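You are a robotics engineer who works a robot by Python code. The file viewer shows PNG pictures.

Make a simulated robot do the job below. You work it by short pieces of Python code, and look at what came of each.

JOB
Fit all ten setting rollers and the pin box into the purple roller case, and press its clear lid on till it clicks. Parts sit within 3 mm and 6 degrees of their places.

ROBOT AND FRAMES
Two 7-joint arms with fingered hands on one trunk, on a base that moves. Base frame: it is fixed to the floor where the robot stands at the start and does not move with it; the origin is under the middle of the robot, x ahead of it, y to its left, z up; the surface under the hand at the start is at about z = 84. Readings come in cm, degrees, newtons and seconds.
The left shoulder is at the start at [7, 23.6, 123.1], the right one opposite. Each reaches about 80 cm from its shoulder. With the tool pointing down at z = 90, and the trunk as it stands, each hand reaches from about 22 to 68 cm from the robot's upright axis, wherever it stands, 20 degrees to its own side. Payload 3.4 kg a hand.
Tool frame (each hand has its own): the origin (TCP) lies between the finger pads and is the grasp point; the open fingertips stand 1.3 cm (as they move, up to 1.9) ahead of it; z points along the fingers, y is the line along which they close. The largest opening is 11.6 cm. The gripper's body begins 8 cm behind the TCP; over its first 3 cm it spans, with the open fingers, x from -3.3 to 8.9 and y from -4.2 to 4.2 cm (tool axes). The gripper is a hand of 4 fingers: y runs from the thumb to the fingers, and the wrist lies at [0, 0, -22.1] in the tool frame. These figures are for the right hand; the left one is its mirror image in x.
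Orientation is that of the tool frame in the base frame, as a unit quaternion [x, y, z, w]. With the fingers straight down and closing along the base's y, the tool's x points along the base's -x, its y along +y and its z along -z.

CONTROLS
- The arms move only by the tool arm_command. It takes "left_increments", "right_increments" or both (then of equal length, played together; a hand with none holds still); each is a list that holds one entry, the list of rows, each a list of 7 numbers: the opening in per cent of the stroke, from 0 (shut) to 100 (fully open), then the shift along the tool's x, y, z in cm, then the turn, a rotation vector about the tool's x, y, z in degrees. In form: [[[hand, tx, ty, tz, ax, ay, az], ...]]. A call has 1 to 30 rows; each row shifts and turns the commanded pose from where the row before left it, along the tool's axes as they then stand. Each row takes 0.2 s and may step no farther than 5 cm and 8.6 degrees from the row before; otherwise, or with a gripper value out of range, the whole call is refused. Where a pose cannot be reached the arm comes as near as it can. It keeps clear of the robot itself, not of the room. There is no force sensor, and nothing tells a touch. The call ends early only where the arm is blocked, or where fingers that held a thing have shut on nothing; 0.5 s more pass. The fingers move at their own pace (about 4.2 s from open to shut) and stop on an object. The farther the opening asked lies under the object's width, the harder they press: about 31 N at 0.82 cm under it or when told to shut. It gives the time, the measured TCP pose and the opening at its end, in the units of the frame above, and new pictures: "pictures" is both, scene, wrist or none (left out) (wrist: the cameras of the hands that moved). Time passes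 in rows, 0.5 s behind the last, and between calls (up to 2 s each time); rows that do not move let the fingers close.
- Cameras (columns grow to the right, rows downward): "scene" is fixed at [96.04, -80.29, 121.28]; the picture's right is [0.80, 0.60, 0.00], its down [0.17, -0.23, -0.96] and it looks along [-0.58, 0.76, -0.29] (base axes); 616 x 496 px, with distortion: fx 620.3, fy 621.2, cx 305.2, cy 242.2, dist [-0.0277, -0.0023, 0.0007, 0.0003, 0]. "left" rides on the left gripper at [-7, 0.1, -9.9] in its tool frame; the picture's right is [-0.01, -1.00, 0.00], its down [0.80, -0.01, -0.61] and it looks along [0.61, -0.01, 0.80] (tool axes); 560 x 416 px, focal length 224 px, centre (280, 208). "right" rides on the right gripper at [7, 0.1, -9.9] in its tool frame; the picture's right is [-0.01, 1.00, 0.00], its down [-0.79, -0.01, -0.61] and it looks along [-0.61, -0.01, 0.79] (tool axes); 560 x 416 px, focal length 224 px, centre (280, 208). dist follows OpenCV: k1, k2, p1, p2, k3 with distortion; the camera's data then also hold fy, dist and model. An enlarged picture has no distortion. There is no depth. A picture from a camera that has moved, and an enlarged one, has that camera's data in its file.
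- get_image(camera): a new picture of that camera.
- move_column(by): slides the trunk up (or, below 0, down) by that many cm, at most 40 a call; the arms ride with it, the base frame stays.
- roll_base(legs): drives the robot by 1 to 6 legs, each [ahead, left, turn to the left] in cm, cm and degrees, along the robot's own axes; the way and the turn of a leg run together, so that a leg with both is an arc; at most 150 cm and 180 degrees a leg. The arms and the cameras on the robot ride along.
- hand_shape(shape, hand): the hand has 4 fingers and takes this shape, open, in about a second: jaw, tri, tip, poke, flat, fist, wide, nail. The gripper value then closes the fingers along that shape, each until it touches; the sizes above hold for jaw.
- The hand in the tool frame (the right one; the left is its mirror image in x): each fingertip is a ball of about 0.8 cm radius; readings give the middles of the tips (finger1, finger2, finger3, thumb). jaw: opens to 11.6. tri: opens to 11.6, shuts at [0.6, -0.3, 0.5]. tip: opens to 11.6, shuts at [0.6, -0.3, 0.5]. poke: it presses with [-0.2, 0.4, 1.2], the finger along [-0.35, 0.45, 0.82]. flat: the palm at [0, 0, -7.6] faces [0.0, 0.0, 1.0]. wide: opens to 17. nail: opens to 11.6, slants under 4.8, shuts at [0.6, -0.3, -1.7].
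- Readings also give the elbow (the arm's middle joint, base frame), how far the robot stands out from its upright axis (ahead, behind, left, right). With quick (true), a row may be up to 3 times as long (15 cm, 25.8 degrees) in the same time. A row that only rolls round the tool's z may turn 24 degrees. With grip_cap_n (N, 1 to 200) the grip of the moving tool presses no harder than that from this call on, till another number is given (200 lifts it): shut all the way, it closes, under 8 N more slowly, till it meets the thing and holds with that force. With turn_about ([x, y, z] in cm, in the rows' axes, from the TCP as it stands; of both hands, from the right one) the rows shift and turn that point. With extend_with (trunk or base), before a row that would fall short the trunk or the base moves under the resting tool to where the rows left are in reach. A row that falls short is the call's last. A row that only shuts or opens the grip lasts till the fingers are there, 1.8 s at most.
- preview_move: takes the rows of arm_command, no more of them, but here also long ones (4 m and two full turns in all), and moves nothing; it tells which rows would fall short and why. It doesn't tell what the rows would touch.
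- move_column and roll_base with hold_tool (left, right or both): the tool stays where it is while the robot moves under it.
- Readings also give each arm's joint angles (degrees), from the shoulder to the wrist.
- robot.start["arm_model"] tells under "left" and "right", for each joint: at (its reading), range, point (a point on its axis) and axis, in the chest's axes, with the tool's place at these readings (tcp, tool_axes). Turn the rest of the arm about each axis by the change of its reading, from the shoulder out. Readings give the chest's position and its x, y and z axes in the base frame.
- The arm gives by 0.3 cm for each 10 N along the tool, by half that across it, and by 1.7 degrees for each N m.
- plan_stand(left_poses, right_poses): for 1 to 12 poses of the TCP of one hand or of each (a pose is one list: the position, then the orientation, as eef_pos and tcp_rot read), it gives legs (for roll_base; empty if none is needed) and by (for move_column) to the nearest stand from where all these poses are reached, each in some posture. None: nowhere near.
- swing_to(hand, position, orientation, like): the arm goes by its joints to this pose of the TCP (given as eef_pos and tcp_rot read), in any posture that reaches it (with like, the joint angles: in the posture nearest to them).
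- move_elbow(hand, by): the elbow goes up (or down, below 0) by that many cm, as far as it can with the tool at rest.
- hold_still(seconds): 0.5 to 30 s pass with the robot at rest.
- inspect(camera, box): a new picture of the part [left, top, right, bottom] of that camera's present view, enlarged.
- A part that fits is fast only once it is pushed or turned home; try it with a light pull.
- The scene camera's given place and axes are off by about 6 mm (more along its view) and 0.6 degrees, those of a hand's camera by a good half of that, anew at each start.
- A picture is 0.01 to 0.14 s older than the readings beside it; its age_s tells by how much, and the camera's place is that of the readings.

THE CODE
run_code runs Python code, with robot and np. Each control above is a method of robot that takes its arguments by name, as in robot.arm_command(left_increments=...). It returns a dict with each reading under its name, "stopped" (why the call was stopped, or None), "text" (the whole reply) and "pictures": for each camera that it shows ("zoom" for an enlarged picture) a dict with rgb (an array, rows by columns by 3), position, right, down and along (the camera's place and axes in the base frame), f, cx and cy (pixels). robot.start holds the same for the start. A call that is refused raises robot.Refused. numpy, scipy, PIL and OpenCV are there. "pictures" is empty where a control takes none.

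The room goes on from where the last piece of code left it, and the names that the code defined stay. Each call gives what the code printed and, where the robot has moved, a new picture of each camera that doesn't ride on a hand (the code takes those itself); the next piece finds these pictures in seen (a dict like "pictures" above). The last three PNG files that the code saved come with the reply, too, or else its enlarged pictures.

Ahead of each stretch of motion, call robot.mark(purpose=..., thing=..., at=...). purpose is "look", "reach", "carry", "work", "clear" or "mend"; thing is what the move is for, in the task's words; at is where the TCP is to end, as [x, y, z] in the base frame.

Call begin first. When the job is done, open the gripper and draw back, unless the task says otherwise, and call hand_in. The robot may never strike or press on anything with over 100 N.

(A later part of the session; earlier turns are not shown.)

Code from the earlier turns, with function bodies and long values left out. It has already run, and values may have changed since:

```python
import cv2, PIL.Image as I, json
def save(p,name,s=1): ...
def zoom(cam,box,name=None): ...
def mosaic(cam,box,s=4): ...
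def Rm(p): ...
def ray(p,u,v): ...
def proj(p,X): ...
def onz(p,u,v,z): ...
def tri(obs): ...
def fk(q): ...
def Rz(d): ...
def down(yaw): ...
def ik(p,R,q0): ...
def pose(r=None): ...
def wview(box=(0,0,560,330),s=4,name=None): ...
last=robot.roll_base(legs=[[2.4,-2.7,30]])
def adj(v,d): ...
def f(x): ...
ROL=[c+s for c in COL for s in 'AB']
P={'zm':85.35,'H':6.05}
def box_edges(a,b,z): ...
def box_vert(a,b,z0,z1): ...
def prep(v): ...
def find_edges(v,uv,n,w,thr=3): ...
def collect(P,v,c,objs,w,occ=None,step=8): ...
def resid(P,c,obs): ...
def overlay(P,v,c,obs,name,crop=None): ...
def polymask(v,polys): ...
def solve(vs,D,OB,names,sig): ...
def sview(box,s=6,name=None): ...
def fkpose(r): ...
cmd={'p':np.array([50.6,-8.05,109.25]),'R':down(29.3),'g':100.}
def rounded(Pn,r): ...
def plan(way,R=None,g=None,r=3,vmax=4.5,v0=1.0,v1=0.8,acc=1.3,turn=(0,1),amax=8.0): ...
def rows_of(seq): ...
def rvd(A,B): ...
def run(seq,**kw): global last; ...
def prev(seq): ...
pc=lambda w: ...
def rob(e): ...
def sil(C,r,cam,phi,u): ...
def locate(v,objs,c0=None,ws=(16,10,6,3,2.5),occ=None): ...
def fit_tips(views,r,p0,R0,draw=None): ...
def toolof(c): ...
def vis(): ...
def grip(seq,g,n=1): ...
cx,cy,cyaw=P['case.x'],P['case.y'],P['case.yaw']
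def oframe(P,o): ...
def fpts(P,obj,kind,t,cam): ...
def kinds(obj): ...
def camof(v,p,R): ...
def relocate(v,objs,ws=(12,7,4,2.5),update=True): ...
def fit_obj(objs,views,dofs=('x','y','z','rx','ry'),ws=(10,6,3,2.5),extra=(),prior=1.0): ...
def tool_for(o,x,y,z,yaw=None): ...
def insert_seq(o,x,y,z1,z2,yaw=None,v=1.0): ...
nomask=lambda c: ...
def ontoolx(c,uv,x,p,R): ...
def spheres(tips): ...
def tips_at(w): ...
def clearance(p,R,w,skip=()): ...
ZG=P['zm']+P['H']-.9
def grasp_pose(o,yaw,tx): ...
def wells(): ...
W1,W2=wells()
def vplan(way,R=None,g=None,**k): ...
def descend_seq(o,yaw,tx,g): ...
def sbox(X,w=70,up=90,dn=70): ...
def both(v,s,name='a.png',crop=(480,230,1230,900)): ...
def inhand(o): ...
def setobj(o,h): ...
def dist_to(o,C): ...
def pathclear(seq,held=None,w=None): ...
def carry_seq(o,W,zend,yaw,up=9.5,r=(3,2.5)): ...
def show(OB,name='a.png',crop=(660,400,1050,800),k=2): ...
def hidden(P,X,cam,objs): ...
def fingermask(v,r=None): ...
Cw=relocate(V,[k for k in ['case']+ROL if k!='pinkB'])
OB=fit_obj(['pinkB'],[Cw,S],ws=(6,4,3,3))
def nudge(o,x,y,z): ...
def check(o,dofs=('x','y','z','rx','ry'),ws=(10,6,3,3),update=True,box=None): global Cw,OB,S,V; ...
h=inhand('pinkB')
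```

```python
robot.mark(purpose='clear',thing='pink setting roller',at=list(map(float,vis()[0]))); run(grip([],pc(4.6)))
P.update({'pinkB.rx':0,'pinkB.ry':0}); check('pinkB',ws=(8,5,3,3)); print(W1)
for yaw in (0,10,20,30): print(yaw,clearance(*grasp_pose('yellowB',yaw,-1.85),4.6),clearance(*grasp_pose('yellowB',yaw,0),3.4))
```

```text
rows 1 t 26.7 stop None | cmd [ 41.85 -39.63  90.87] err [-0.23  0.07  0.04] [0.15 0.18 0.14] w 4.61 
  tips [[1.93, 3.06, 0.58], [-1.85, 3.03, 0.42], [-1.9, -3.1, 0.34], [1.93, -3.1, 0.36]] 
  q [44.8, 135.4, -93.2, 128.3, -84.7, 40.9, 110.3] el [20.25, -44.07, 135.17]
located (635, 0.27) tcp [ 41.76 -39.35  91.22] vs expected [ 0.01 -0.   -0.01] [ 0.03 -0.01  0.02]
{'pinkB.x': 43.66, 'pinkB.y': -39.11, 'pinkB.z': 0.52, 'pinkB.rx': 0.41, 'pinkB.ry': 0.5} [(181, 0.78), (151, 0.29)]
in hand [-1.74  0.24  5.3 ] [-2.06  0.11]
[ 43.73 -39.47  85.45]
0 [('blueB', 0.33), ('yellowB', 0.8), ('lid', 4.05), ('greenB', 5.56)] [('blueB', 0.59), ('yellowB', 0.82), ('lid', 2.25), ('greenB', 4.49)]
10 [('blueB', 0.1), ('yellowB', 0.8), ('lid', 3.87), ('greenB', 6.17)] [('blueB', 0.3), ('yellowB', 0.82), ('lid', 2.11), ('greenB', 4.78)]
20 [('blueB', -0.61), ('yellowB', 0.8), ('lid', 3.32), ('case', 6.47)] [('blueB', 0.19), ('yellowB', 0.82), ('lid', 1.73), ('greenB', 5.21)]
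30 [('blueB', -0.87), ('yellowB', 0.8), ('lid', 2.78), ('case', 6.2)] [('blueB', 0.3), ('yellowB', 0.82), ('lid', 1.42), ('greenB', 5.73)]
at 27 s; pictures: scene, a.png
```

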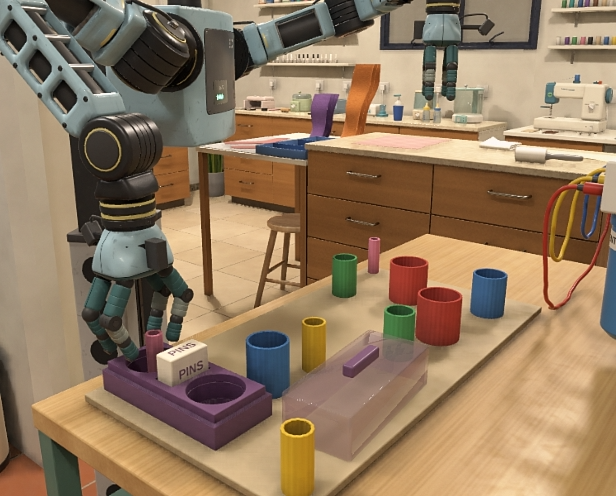

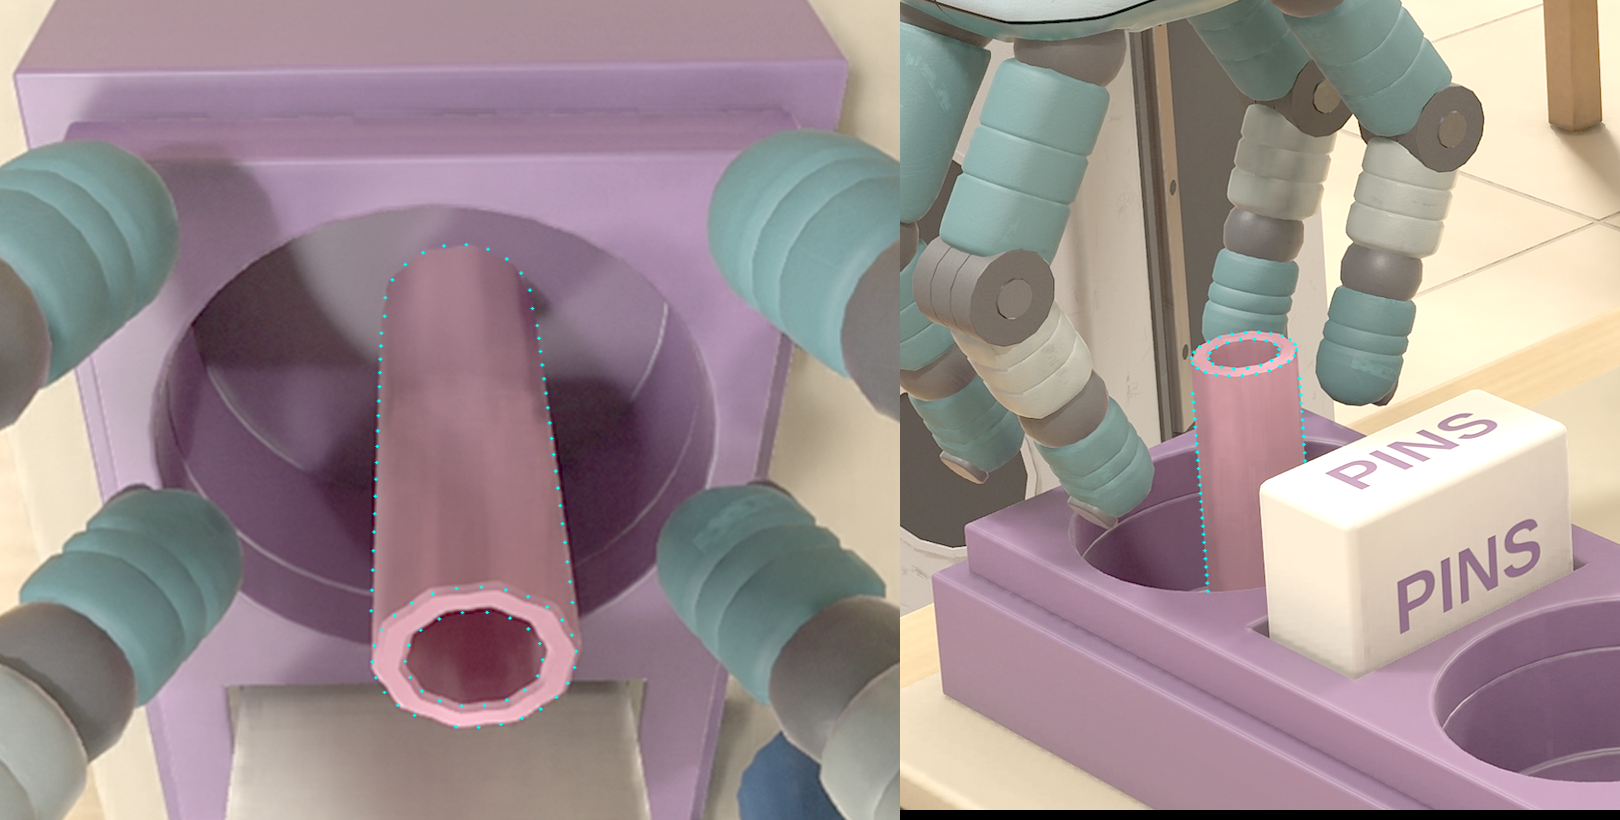

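```python
P.update({'pinkB.rx':0,'pinkB.ry':0}); OB=fit_obj(['pinkB'],[Cw,S],('x','y','z'),ws=(3,3))
def reach_seq(o,yaw,tx,w,up=5.5,hov=3,via=None):
    pg,Rg=grasp_pose(o,yaw,tx); p0,_=vis(); g0=cmd['g']
    return vplan([p0+[0,0,up]]+(via or [])+[np.r_[pg[:2],p0[2]+up],pg+[0,0,hov]],Rg,lambda s:g0 if s<2.8 else pc(w),r=2.5,turn=(.12,.92),v0=.8),pg
for yaw in(-5,-10,-15): print(yaw,clearance(*grasp_pose('yellowB',yaw,0),3.1))
seq,pg=reach_seq('yellowB',-8,0,3.1); print(pathclear(seq)); t=prev(seq); print(t)
if t.startswith('every'):
    robot.mark(purpose='reach',thing='yellow setting roller',at=list(map(float,pg))); run(seq); check('yellowB',('x','y'),ws=(5,3))
```

```text
{'pinkB.x': 43.68, 'pinkB.y': -39.13, 'pinkB.z': 0.5} [(181, 0.51), (151, 0.34)]
-5 [('yellowB', 0.71), ('blueB', 0.9), ('lid', 2.06), ('greenB', 4.44)]
-10 [('yellowB', 0.71), ('blueB', 1.05), ('lid', 1.87), ('greenB', 4.39)]
-15 [('yellowB', 0.71), ('blueB', 0.82), ('lid', 1.71), ('greenB', 4.39)]
['pinkB 1.0', 'pinkB 1.2', 'pinkB 3.0', 'pinkB 3.2', 'pin 4.0', 'blueB 3.8', 'yellowB 3.8', 'yellowB 2.9', 'yellowB 1.9', 'yellowB 1.4']
every row is in reach
right fingertips at the last pose, as now bent (base frame): [[54.0, -21.4, 92.9], [57.7, -22.0, 93.0], [56.9, -28.0, 93.0], [53.1, -27.5, 93.0]]
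rows 10 t 29.2 stop None | cmd [ 55.61 -24.8   93.38] err [-0.01  0.12  0.18] [-0.03  0.35 -0.03] w 3.11 
  tips [[1.9, 2.5, 0.44], [-1.95, 2.36, 0.57], [-1.96, -2.39, 0.46], [1.87, -2.28, 0.46]] 
  q [34.6, 101.3, -53.9, 115.3, -89.5, 69.2, 144.5] el [33.38, -43.08, 126.47]
located (534, 0.39) tcp [ 55.58 -24.52  93.7 ] vs expected [ 0.06 -0.01 -0.03] [-0.27  0.21 -0.07]
{'yellowB.x': 55.52, 'yellowB.y': -24.51} [(193, 0.42), (180, 0.16)]
in hand [0.04 0.05 8.25] [ 0.17 -0.29]
at 29 s; pictures: scene, a.png
```

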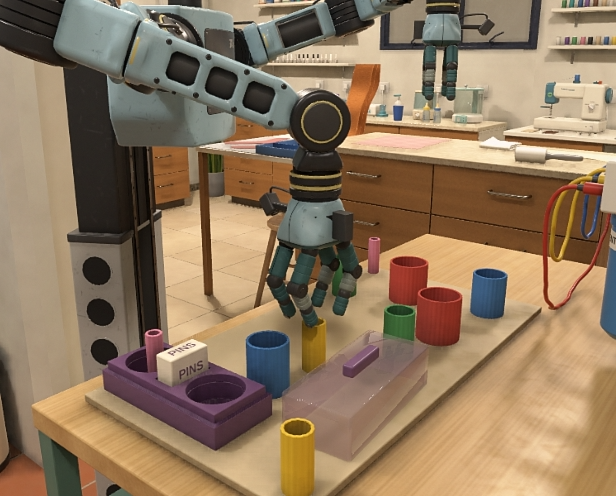

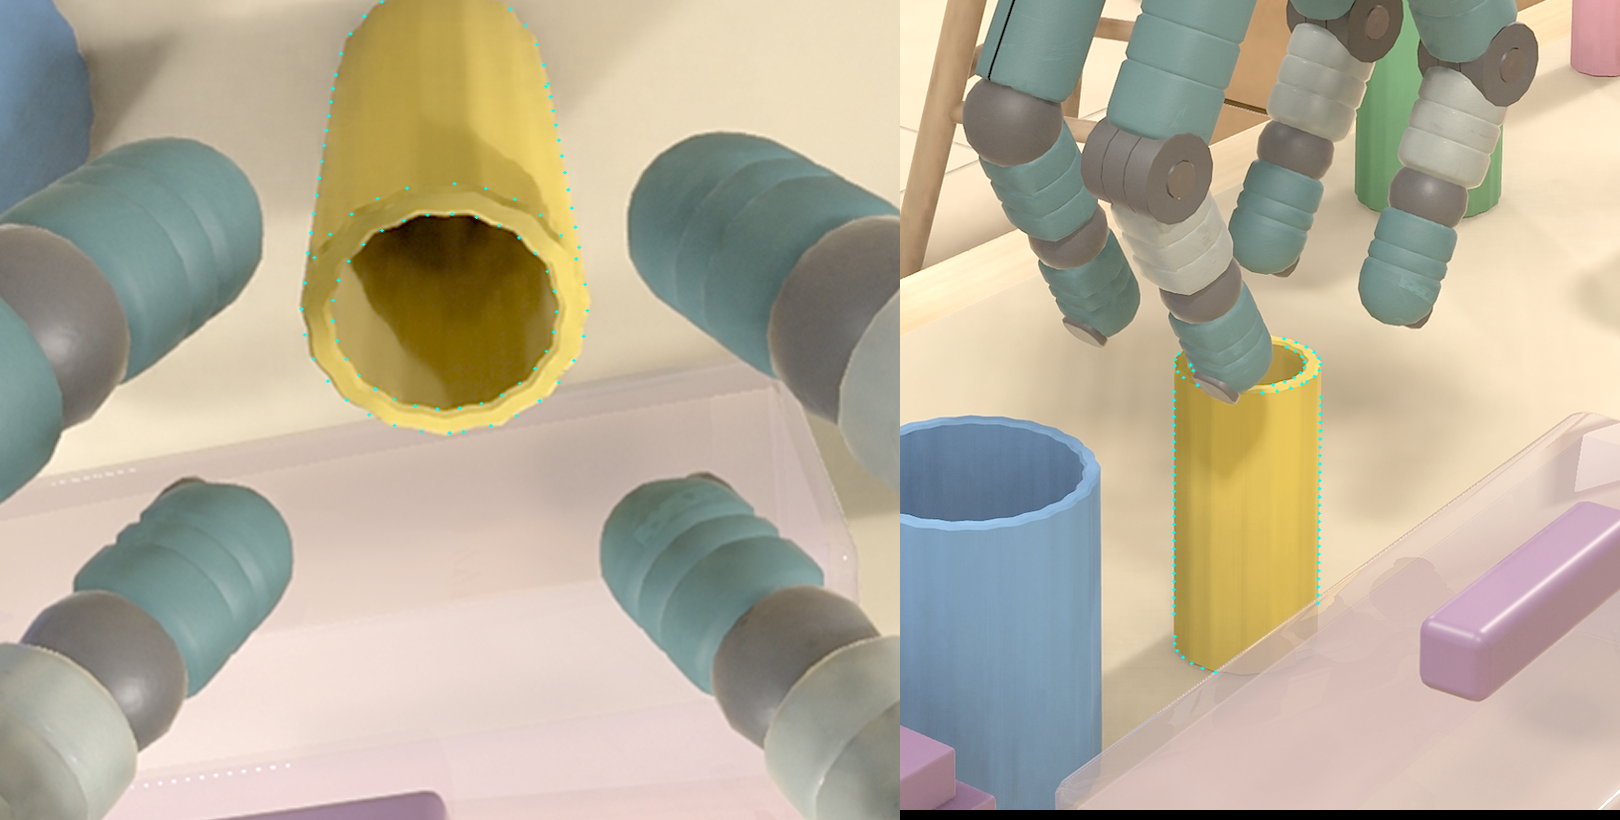

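```python
run(descend_seq('yellowB',-8,0,0),grip_cap_n=3); check('yellowB')
```

```text
rows 5 t 32.2 stop None | cmd [ 55.54 -24.79  90.41] err [-0.1   0.17  0.13] [0.03 0.31 0.15] w 0.0 
  tips [[2.0, 1.08, 0.56], [-1.9, 0.73, 0.45], [-1.88, -0.72, 0.49], [1.88, -0.66, 0.54]] 
  q [32.2, 99.3, -56.3, 114.0, -92.6, 64.8, 145.3] el [34.14, -43.14, 125.72]
located (619, 0.44) tcp [ 55.45 -24.53  90.71] vs expected [-0.06 -0.02 -0.02] [ 0.08 -0.04 -0.06]
{'yellowB.x': 55.44, 'yellowB.y': -24.47, 'yellowB.z': 0.01, 'yellowB.rx': -0.18, 'yellowB.ry': -0.08} [(140, 0.65), (121, 0.1)]
in hand [0.03 0.05 5.25] [0.08 0.25]
at 32 s; pictures: scene, a.png
```

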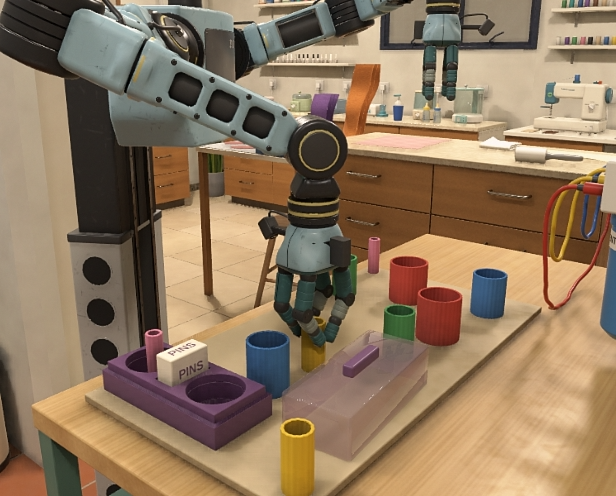

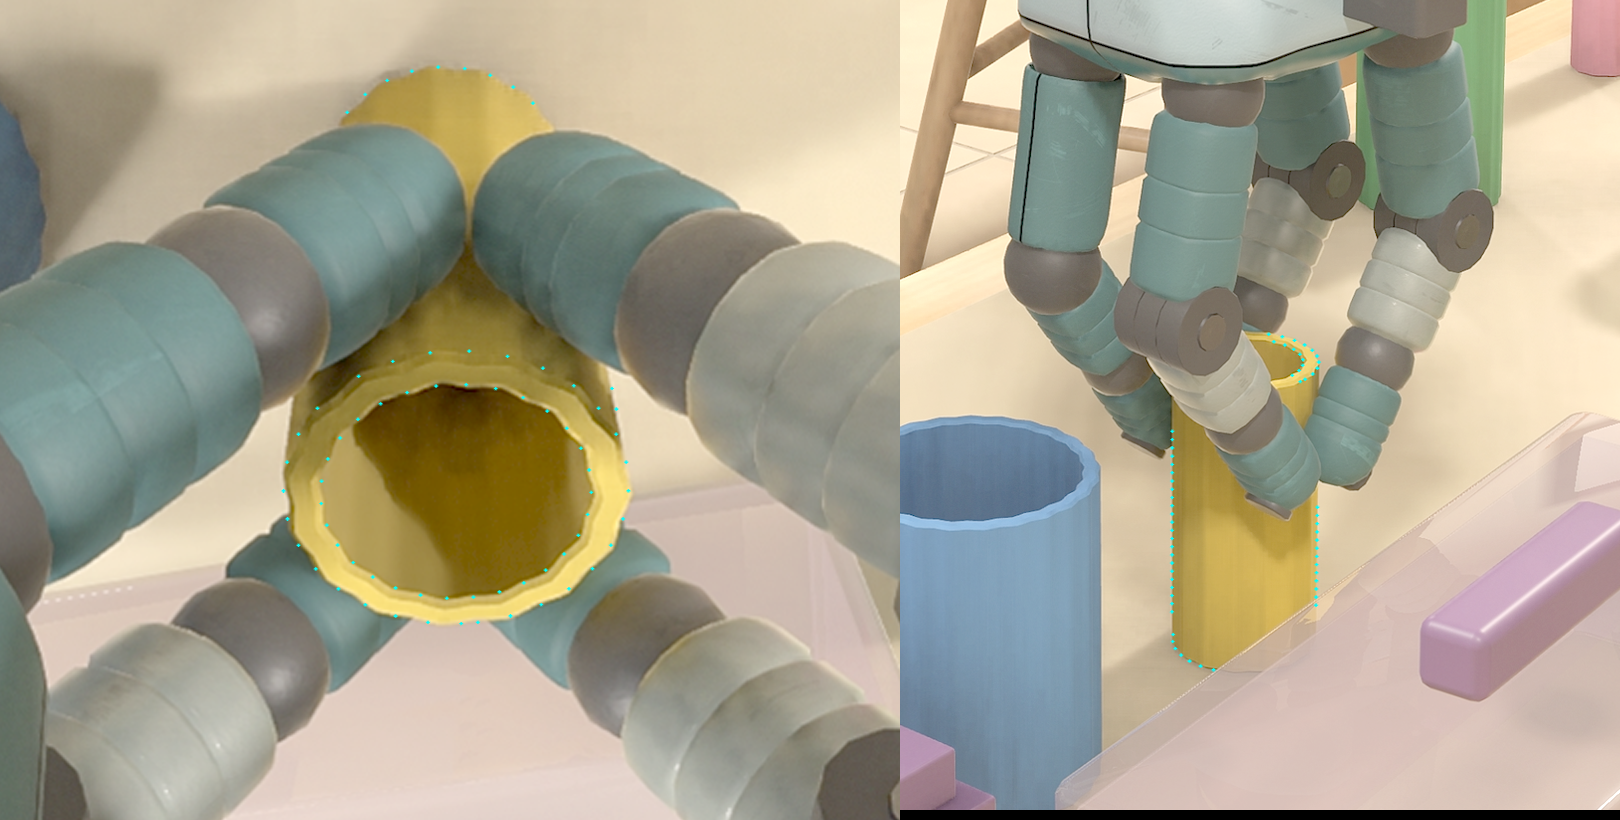

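```python
robot.mark(purpose='carry',thing='yellow setting roller',at=[float(W1[0]),float(W1[1]),ZG+.5])
h=inhand('yellowB'); run([(cmd['p']+[0,0,z],cmd['R'],0) for z in(.5,1.3,2.0)]); setobj('yellowB',h); check('yellowB')
```

```text
rows 3 t 33.3 stop None | cmd [ 55.54 -24.79  92.41] err [-0.28  0.16 -0.04] [0.03 0.31 0.15] w 0.0 
  tips [[2.0, 1.08, 0.56], [-1.9, 0.73, 0.45], [-1.88, -0.72, 0.49], [1.88, -0.66, 0.54]] 
  q [33.4, 101.3, -54.8, 115.6, -90.5, 66.8, 145.0] el [33.65, -43.12, 126.6]
located (724, 0.43) tcp [ 55.34 -24.5   92.63] vs expected [-0.11  0.03 -0.08] [-0.03 -0.14  0.01]
{'yellowB.x': 55.36, 'yellowB.y': -24.4, 'yellowB.z': 1.91, 'yellowB.rx': 0.05, 'yellowB.ry': -0.62} [(138, 0.76), (144, 0.27)]
in hand [0.01 0.09 5.26] [ 0.44 -0.07]
at 33 s; pictures: scene, a.png
```

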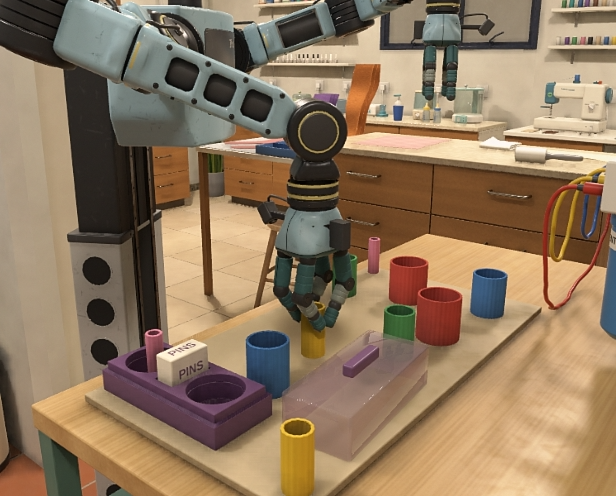

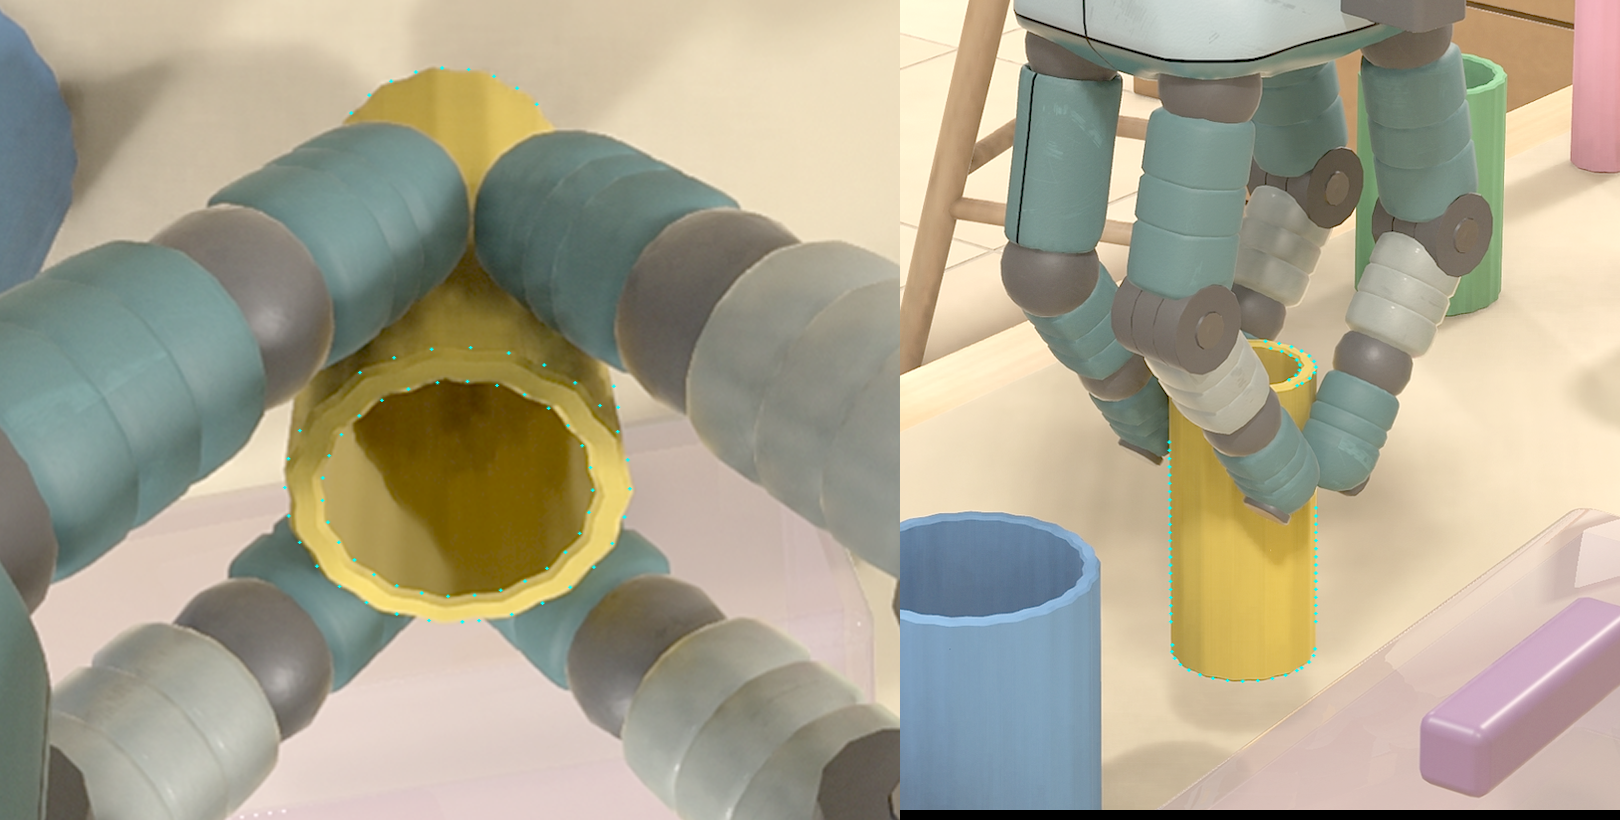

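```python
def carry_seq(o,W,zend,yaw,ztop=10.0,r=(3,2.2),via=None):
    h=inhand(o); R=down(yaw); pe=np.r_[W[:2],P['zm']+zend]-R@h[0]; p0,_=vis(); zt=pe[2]+ztop-zend
    return vplan([np.r_[p0[:2],zt]]+[np.r_[v,zt] for v in via or []]+[np.r_[pe[:2],zt],pe],R,r=list(r),turn=(.15,.85),v0=.8,v1=.7,vmax=4.2),h
xy=lambda o:np.array([P[o+'.x'],P[o+'.y']])
def check2(o,inner):
    global OB
    check(o); OB2=fit_obj([inner],[Cw,S],('x','y'),ws=(4,3)); print('held - inner',xy(o)-xy(inner))
    show([(c,a+[x for c2,b in OB2 if c2 is c for x in b]) for c,a in OB],crop=(630,330,1080,790))
seq,h=carry_seq('yellowB',xy('pinkB'),7.4,cyaw); print(pathclear(seq,'yellowB',.1)); t=prev(seq); print(t)
if t.startswith('every'):
    run(seq); setobj('yellowB',h); check2('yellowB','pinkB')
```

```text
['blueB 3.3', 'blueB 3.5', 'blueB 3.5', 'blueB 4.2', 'blueB 3.8', 'blueB 3.9', 'pin 3.7', 'pinkB 3.3', 'pinkB 2.3', 'pinkB 1.3', 'pinkB 0.9']
every row is in reach
right fingertips at the last pose, as now bent (base frame): [[41.8, -38.4, 97.5], [45.6, -38.7, 97.5], [45.6, -40.3, 97.5], [41.8, -40.0, 97.5]]
rows 11 t 36.0 stop None | cmd [ 43.88 -39.51  97.9 ] err [-0.01  0.18 -0.02] [ 0.19 -0.08 -0.08] w 0.0 
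  tips [[2.0, 1.08, 0.56], [-1.9, 0.73, 0.45], [-1.88, -0.72, 0.49], [1.88, -0.66, 0.54]] 
  q [50.5, 140.3, -81.6, 127.6, -75.2, 57.7, 106.0] el [17.63, -43.58, 135.87]
located (713, 0.38) tcp [ 43.97 -39.18  98.13] vs expected [0.28 0.04 0.01] [ 0.33 -0.26  0.05]
{'yellowB.x': 43.74, 'yellowB.y': -39.25, 'yellowB.z': 7.46, 'yellowB.rx': -0.95, 'yellowB.ry': -1.35} [(96, 1.31), (134, 0.47)]
in hand [ 0.25 -0.11  5.21] [1.12 1.25]
{'pinkB.x': 43.68, 'pinkB.y': -39.13} [(43, 0.25), (98, 0.35)]
held - inner [ 0.06 -0.12]
at 36 s; pictures: scene, a.png
```

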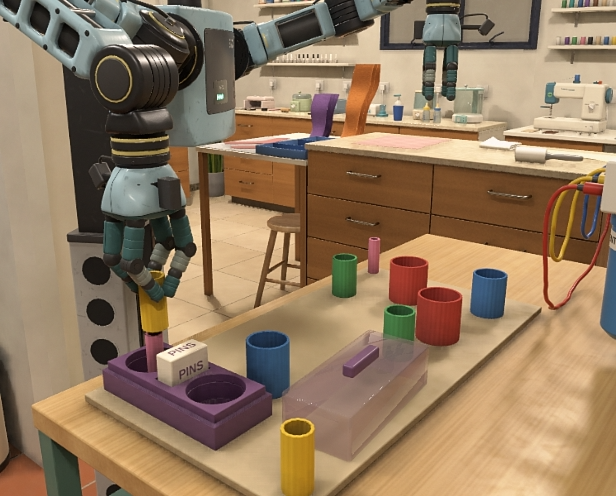

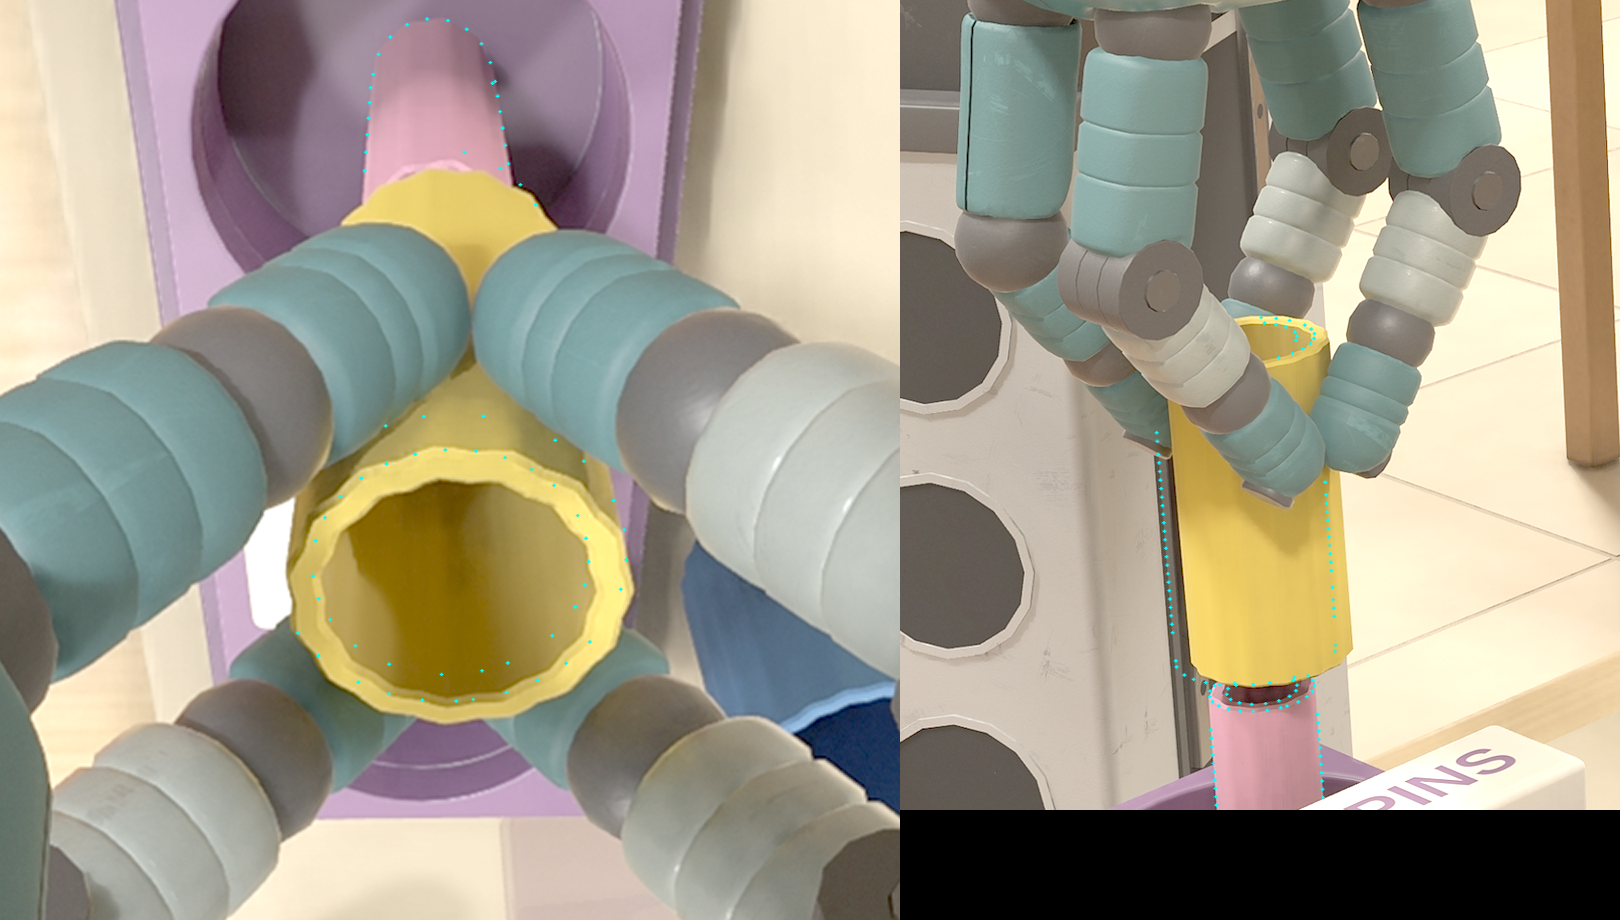

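```python
def check(o,dofs=('x','y','z','rx','ry'),ws=(8,5,3,3),h=None,box=None):
    global V,S,Cw,OB
    if h: setobj(o,h)
    V=wview((0,0,560,330),3); S=sview(box or sbox(oframe(P,o)[0]+[0,0,3],60,70,65),6); Cw=relocate(V,[k for k in ['case']+ROL if k!=o],ws=(16,10,6,3,2.5))
    if h: setobj(o,h)
    OB=fit_obj([o],[Cw,S],dofs,ws=ws); show(OB,crop=(610,330,1100,830)); hh=inhand(o); print('in hand',hh[0],np.degrees(hh[1][:2,2]))
def check2(o,inner,h):
    check(o,h=h); OB2=fit_obj([inner],[Cw,S],('x','y'),ws=(4,3)); print('held - inner',xy(o)-xy(inner))
    show([(c,a+[x for c2,b in OB2 if c2 is c for x in b]) for c,a in OB],crop=(610,280,1100,830))
check2('yellowB','pinkB',h)
```

```text
located (758, 0.4) tcp [ 43.97 -39.18  98.13] vs expected [ 0. -0.  0.] [0. 0. 0.]
{'yellowB.x': 43.95, 'yellowB.y': -39.03, 'yellowB.z': 7.46, 'yellowB.rx': 0.5, 'yellowB.ry': -0.65} [(139, 0.8), (171, 0.46)]
in hand [0.04 0.11 5.22] [ 0.38 -0.18]
{'pinkB.x': 43.68, 'pinkB.y': -39.13} [(58, 0.25), (102, 0.24)]
held - inner [0.28 0.09]
at 36 s; pictures: a.png
```

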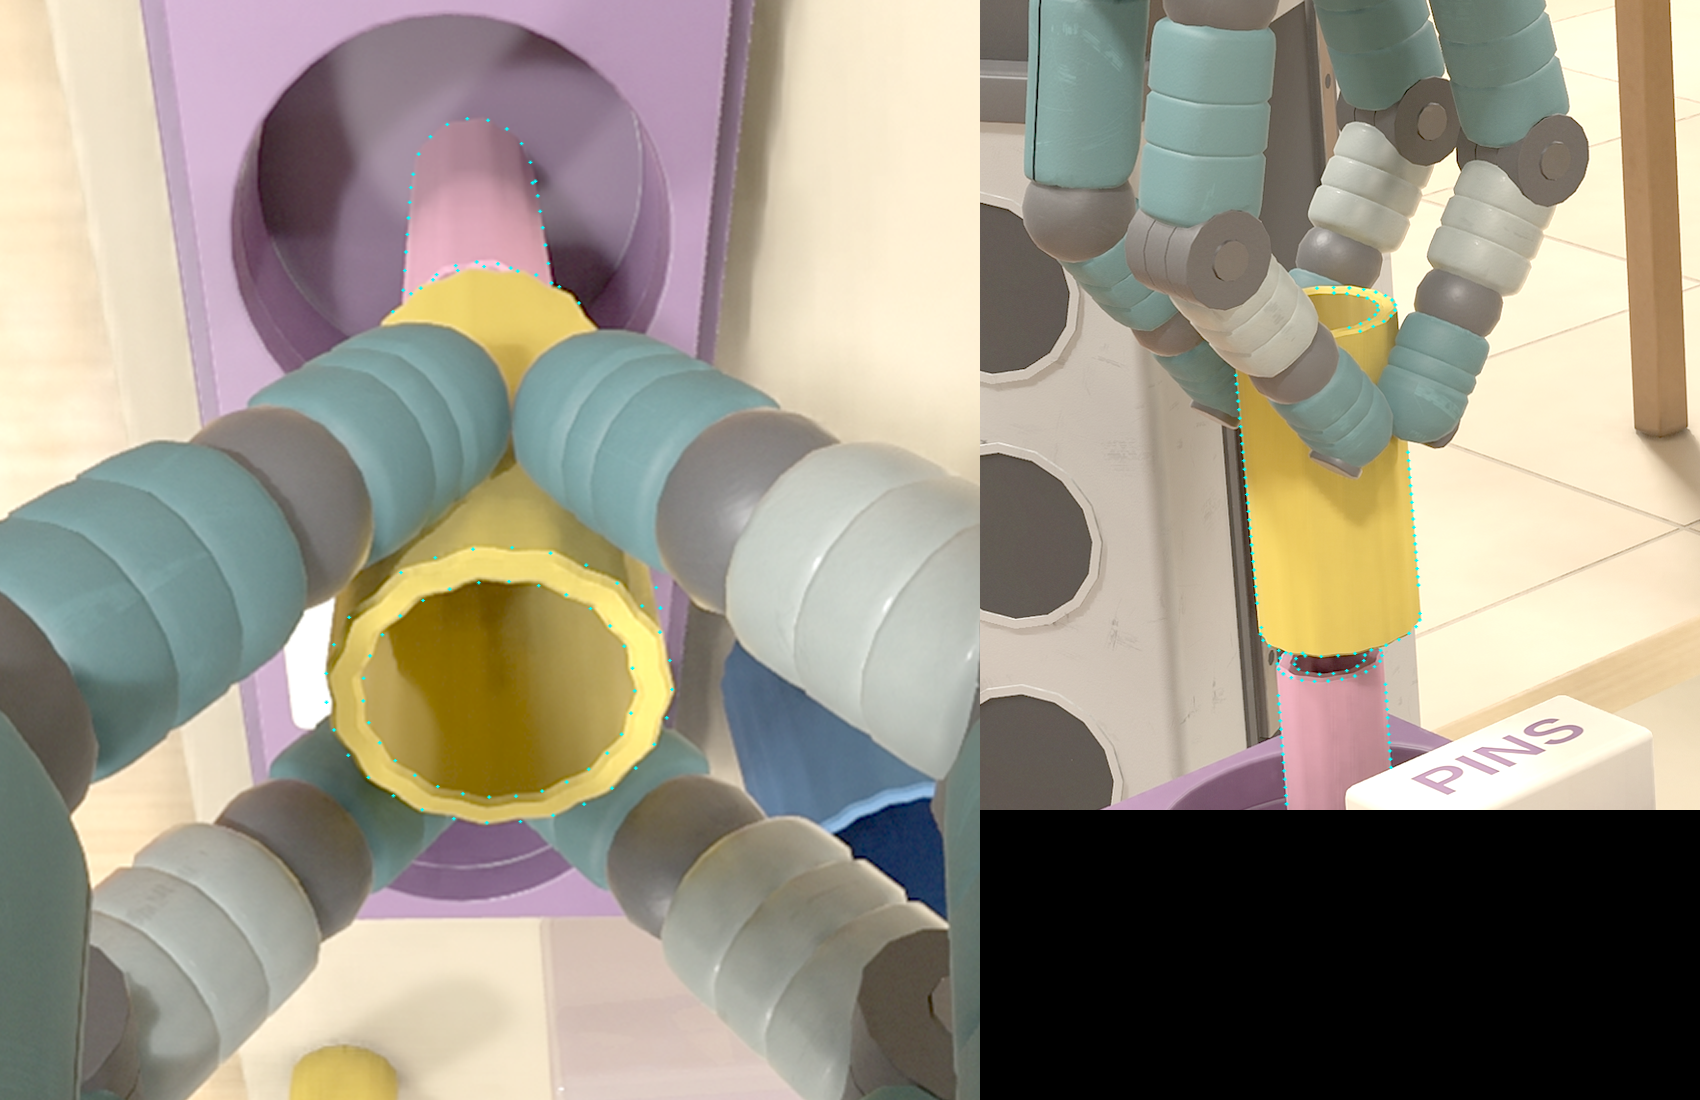

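```python
def line_seq(o,targets):
    po,_=oframe(P,o); return [(cmd['p']+np.array([x,y,P['zm']+z])-po,cmd['R'],cmd['g']) for x,y,z in targets]
h=inhand('yellowB'); a=xy('pinkB'); run(line_seq('yellowB',[(*a,7.25),(*a,7.0)])); check2('yellowB','pinkB',h)
```

```text
rows 2 t 36.9 stop None | cmd [ 43.61 -39.6   97.44] err [-0.07  0.12 -0.03] [ 0.2   0.03 -0.08] w 0.0 
  tips [[2.0, 1.08, 0.56], [-1.9, 0.73, 0.45], [-1.88, -0.72, 0.49], [1.88, -0.66, 0.54]] 
  q [50.3, 140.4, -82.7, 127.9, -75.8, 56.8, 106.0] el [17.63, -43.58, 135.87]
located (733, 0.34) tcp [ 43.58 -39.27  97.68] vs expected [-0.11  0.01  0.01] [-0.05  0.03 -0.01]
{'yellowB.x': 43.57, 'yellowB.y': -39.13, 'yellowB.z': 6.99, 'yellowB.rx': 0.41, 'yellowB.ry': -0.58} [(140, 0.79), (172, 0.37)]
in hand [0.03 0.11 5.24] [ 0.35 -0.14]
{'pinkB.x': 43.69, 'pinkB.y': -39.13} [(40, 0.41), (80, 0.17)]
held - inner [-0.11  0.  ]
at 37 s; pictures: scene, a.png
```

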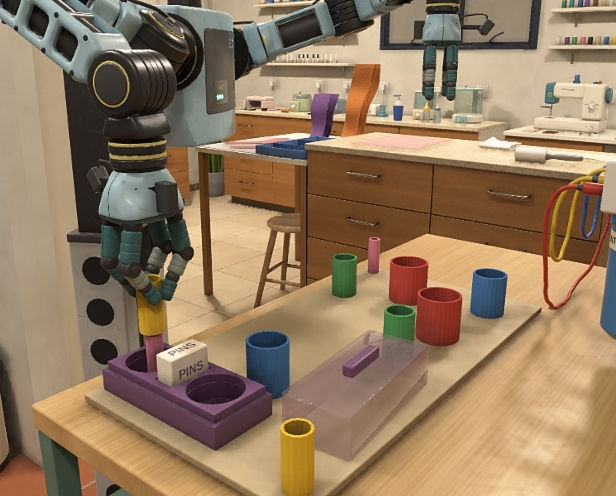

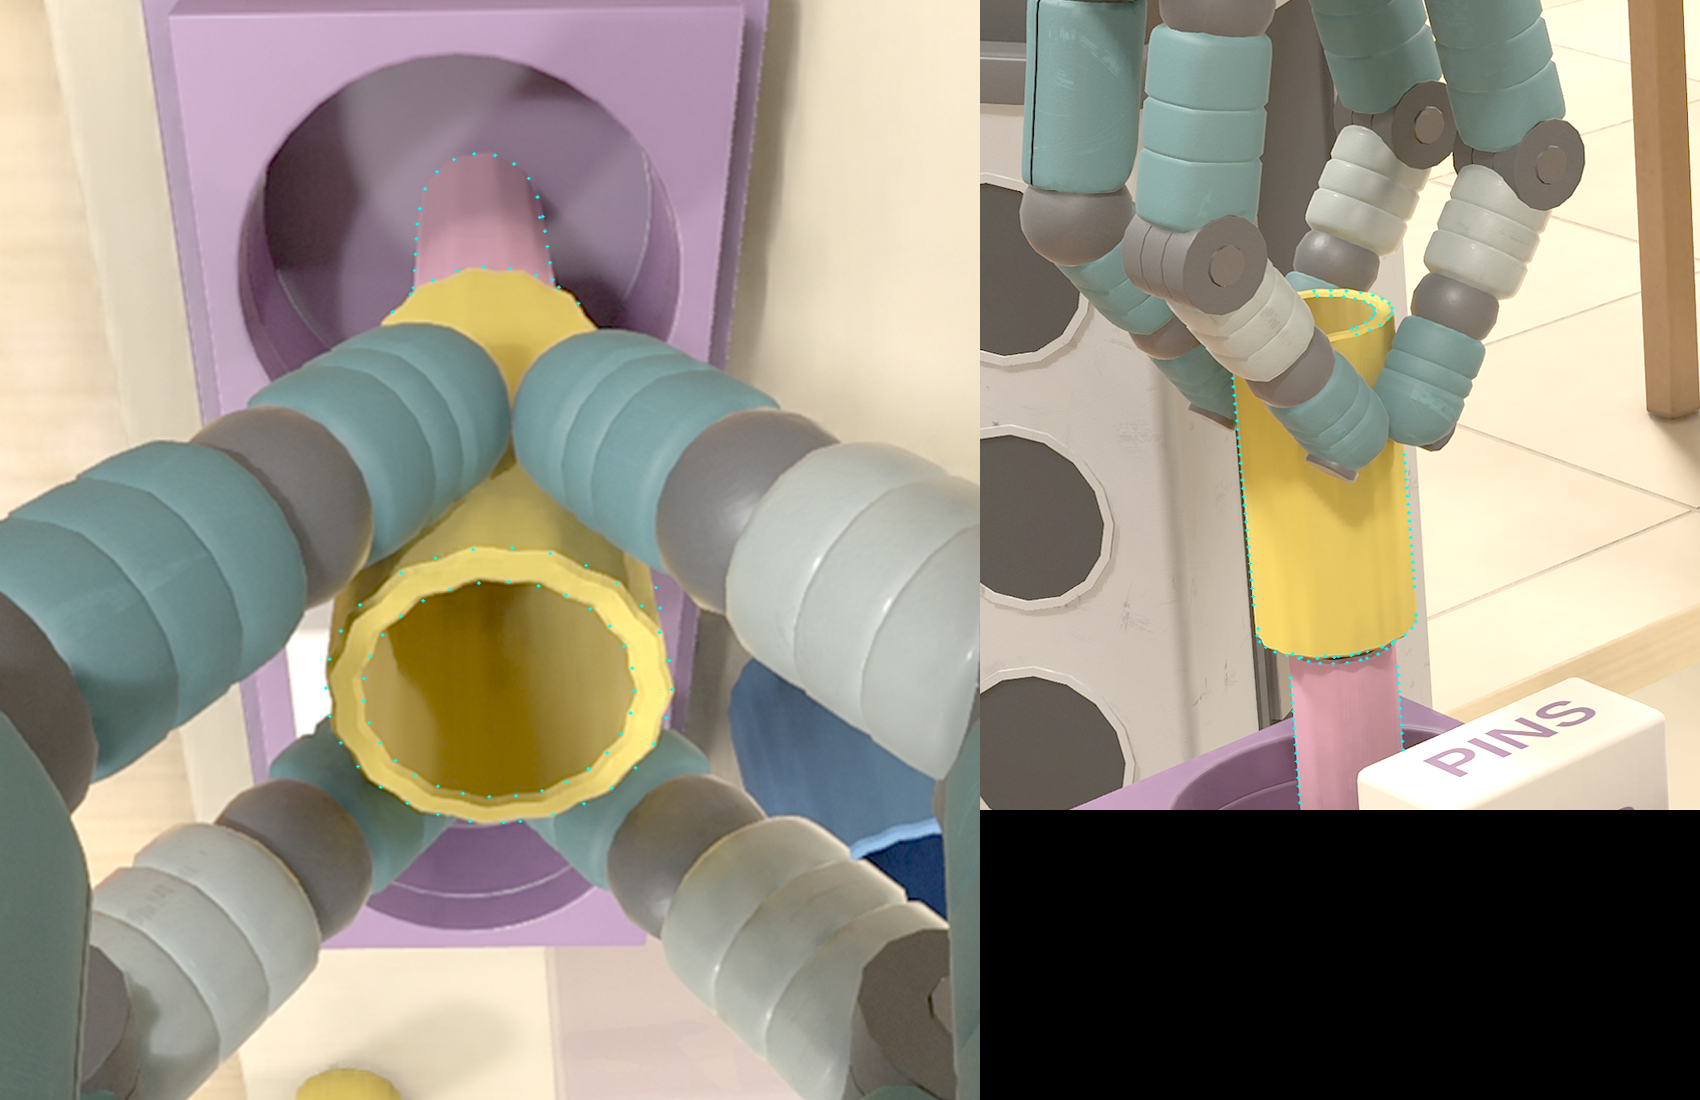

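```python
h=inhand('yellowB'); a=xy('pinkB')-[.015,0]; run(line_seq('yellowB',[(*a,6.9),(*a,6.6),(*a,6.2)])); check2('yellowB','pinkB',h)
```

```text
rows 3 t 37.9 stop None | cmd [ 43.71 -39.6   96.65] err [-0.15  0.11  0.06] [ 0.2   0.03 -0.08] w 0.0 
  tips [[2.0, 1.08, 0.56], [-1.9, 0.73, 0.45], [-1.88, -0.72, 0.49], [1.88, -0.66, 0.54]] 
  q [49.9, 139.5, -83.7, 127.6, -76.7, 55.4, 106.4] el [17.86, -43.71, 135.44]
located (715, 0.36) tcp [ 43.64 -39.26  96.9 ] vs expected [-0.03  0.01  0.01] [ 0.05 -0.01 -0.01]
{'yellowB.x': 43.63, 'yellowB.y': -39.12, 'yellowB.z': 6.22, 'yellowB.rx': 0.49, 'yellowB.ry': -0.57} [(140, 0.83), (170, 0.42)]
in hand [0.04 0.11 5.23] [ 0.33 -0.17]
{'pinkB.x': 43.68, 'pinkB.y': -39.13} [(36, 0.27), (55, 0.09)]
held - inner [-0.05  0.01]
at 38 s; pictures: scene, a.png
```

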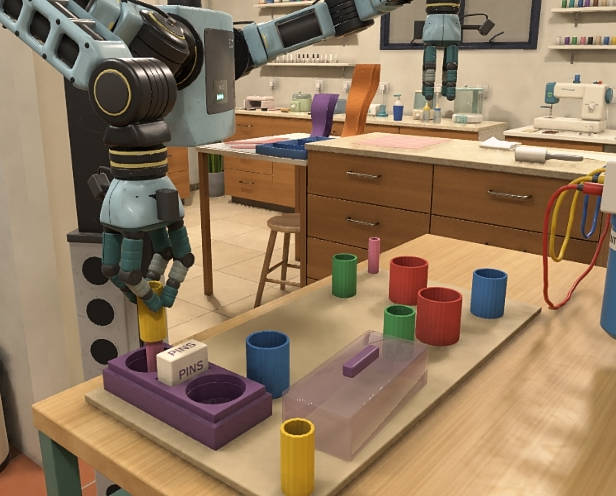

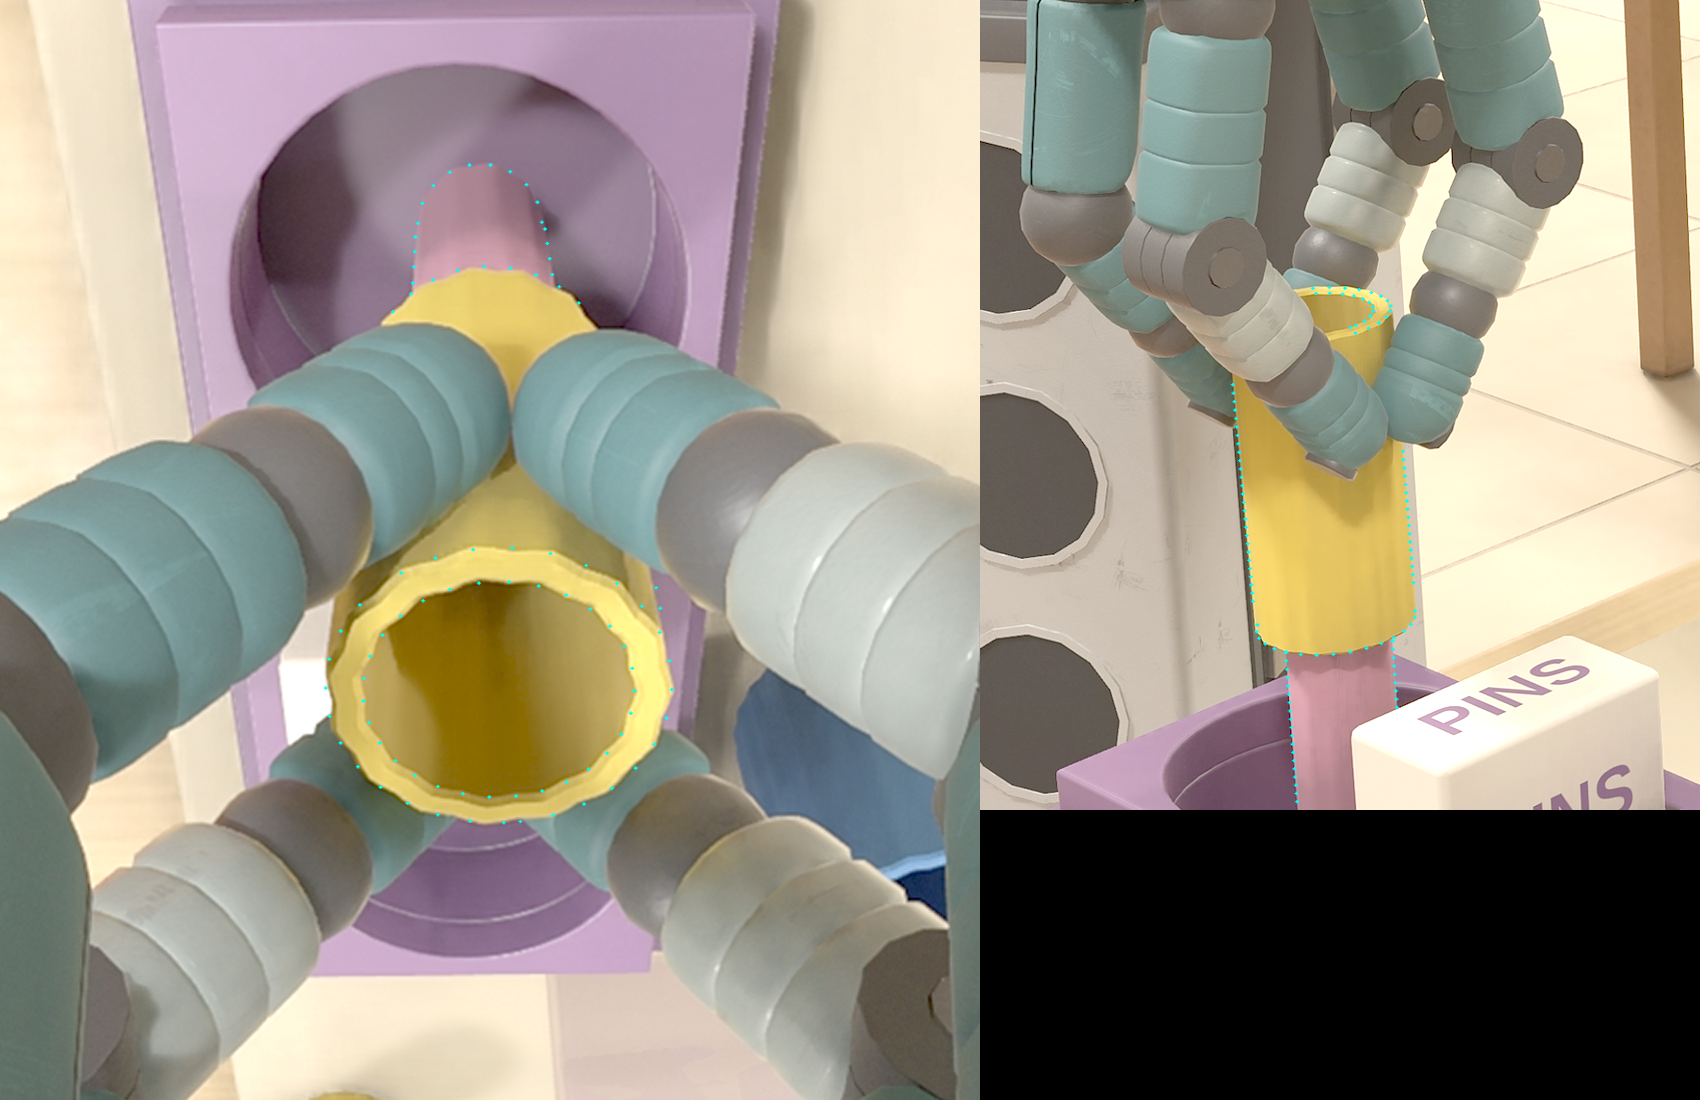

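```python
h=inhand('yellowB'); a=xy('pinkB'); u=W1[:2]-a; u/=np.linalg.norm(u); b=W1[:2]+.1*u
run(line_seq('yellowB',[(*a,5.4),(*a,4.2),(*a,3.0),(*(a+.1*(b-a)),1.9),(*(a+.35*(b-a)),1.2),(*(a+.7*(b-a)),.8),(*b,.68)]))
P['pinkB.x'],P['pinkB.y']=b-.19*u; check2('yellowB','pinkB',h); print(W1)
```

```text
rows 7 t 39.7 stop None | cmd [ 43.82 -40.05  91.11] err [-0.31  0.07 -0.  ] [ 0.2   0.03 -0.08] w 0.0 
  tips [[2.0, 1.08, 0.56], [-1.9, 0.73, 0.45], [-1.88, -0.72, 0.49], [1.88, -0.66, 0.54]] 
  q [48.4, 131.7, -91.7, 123.9, -83.6, 47.1, 109.9] el [21.0, -44.45, 133.78]
located (580, 0.48) tcp [ 43.7  -39.66  91.46] vs expected [-0.06  0.06  0.1 ] [ 0.02  0.22 -0.02]
{'yellowB.x': 43.71, 'yellowB.y': -39.55, 'yellowB.z': 0.73, 'yellowB.rx': 0.17, 'yellowB.ry': -0.44} [(140, 0.67), (94, 0.35)]
in hand [-0.    0.07  5.28] [0.43 0.16]
{'pinkB.x': 43.7, 'pinkB.y': -39.37} [(106, 0.69), (28, 1.34)]
held - inner [ 0.01 -0.18]
[ 43.73 -39.47  85.45]
at 40 s; pictures: scene, a.png
```

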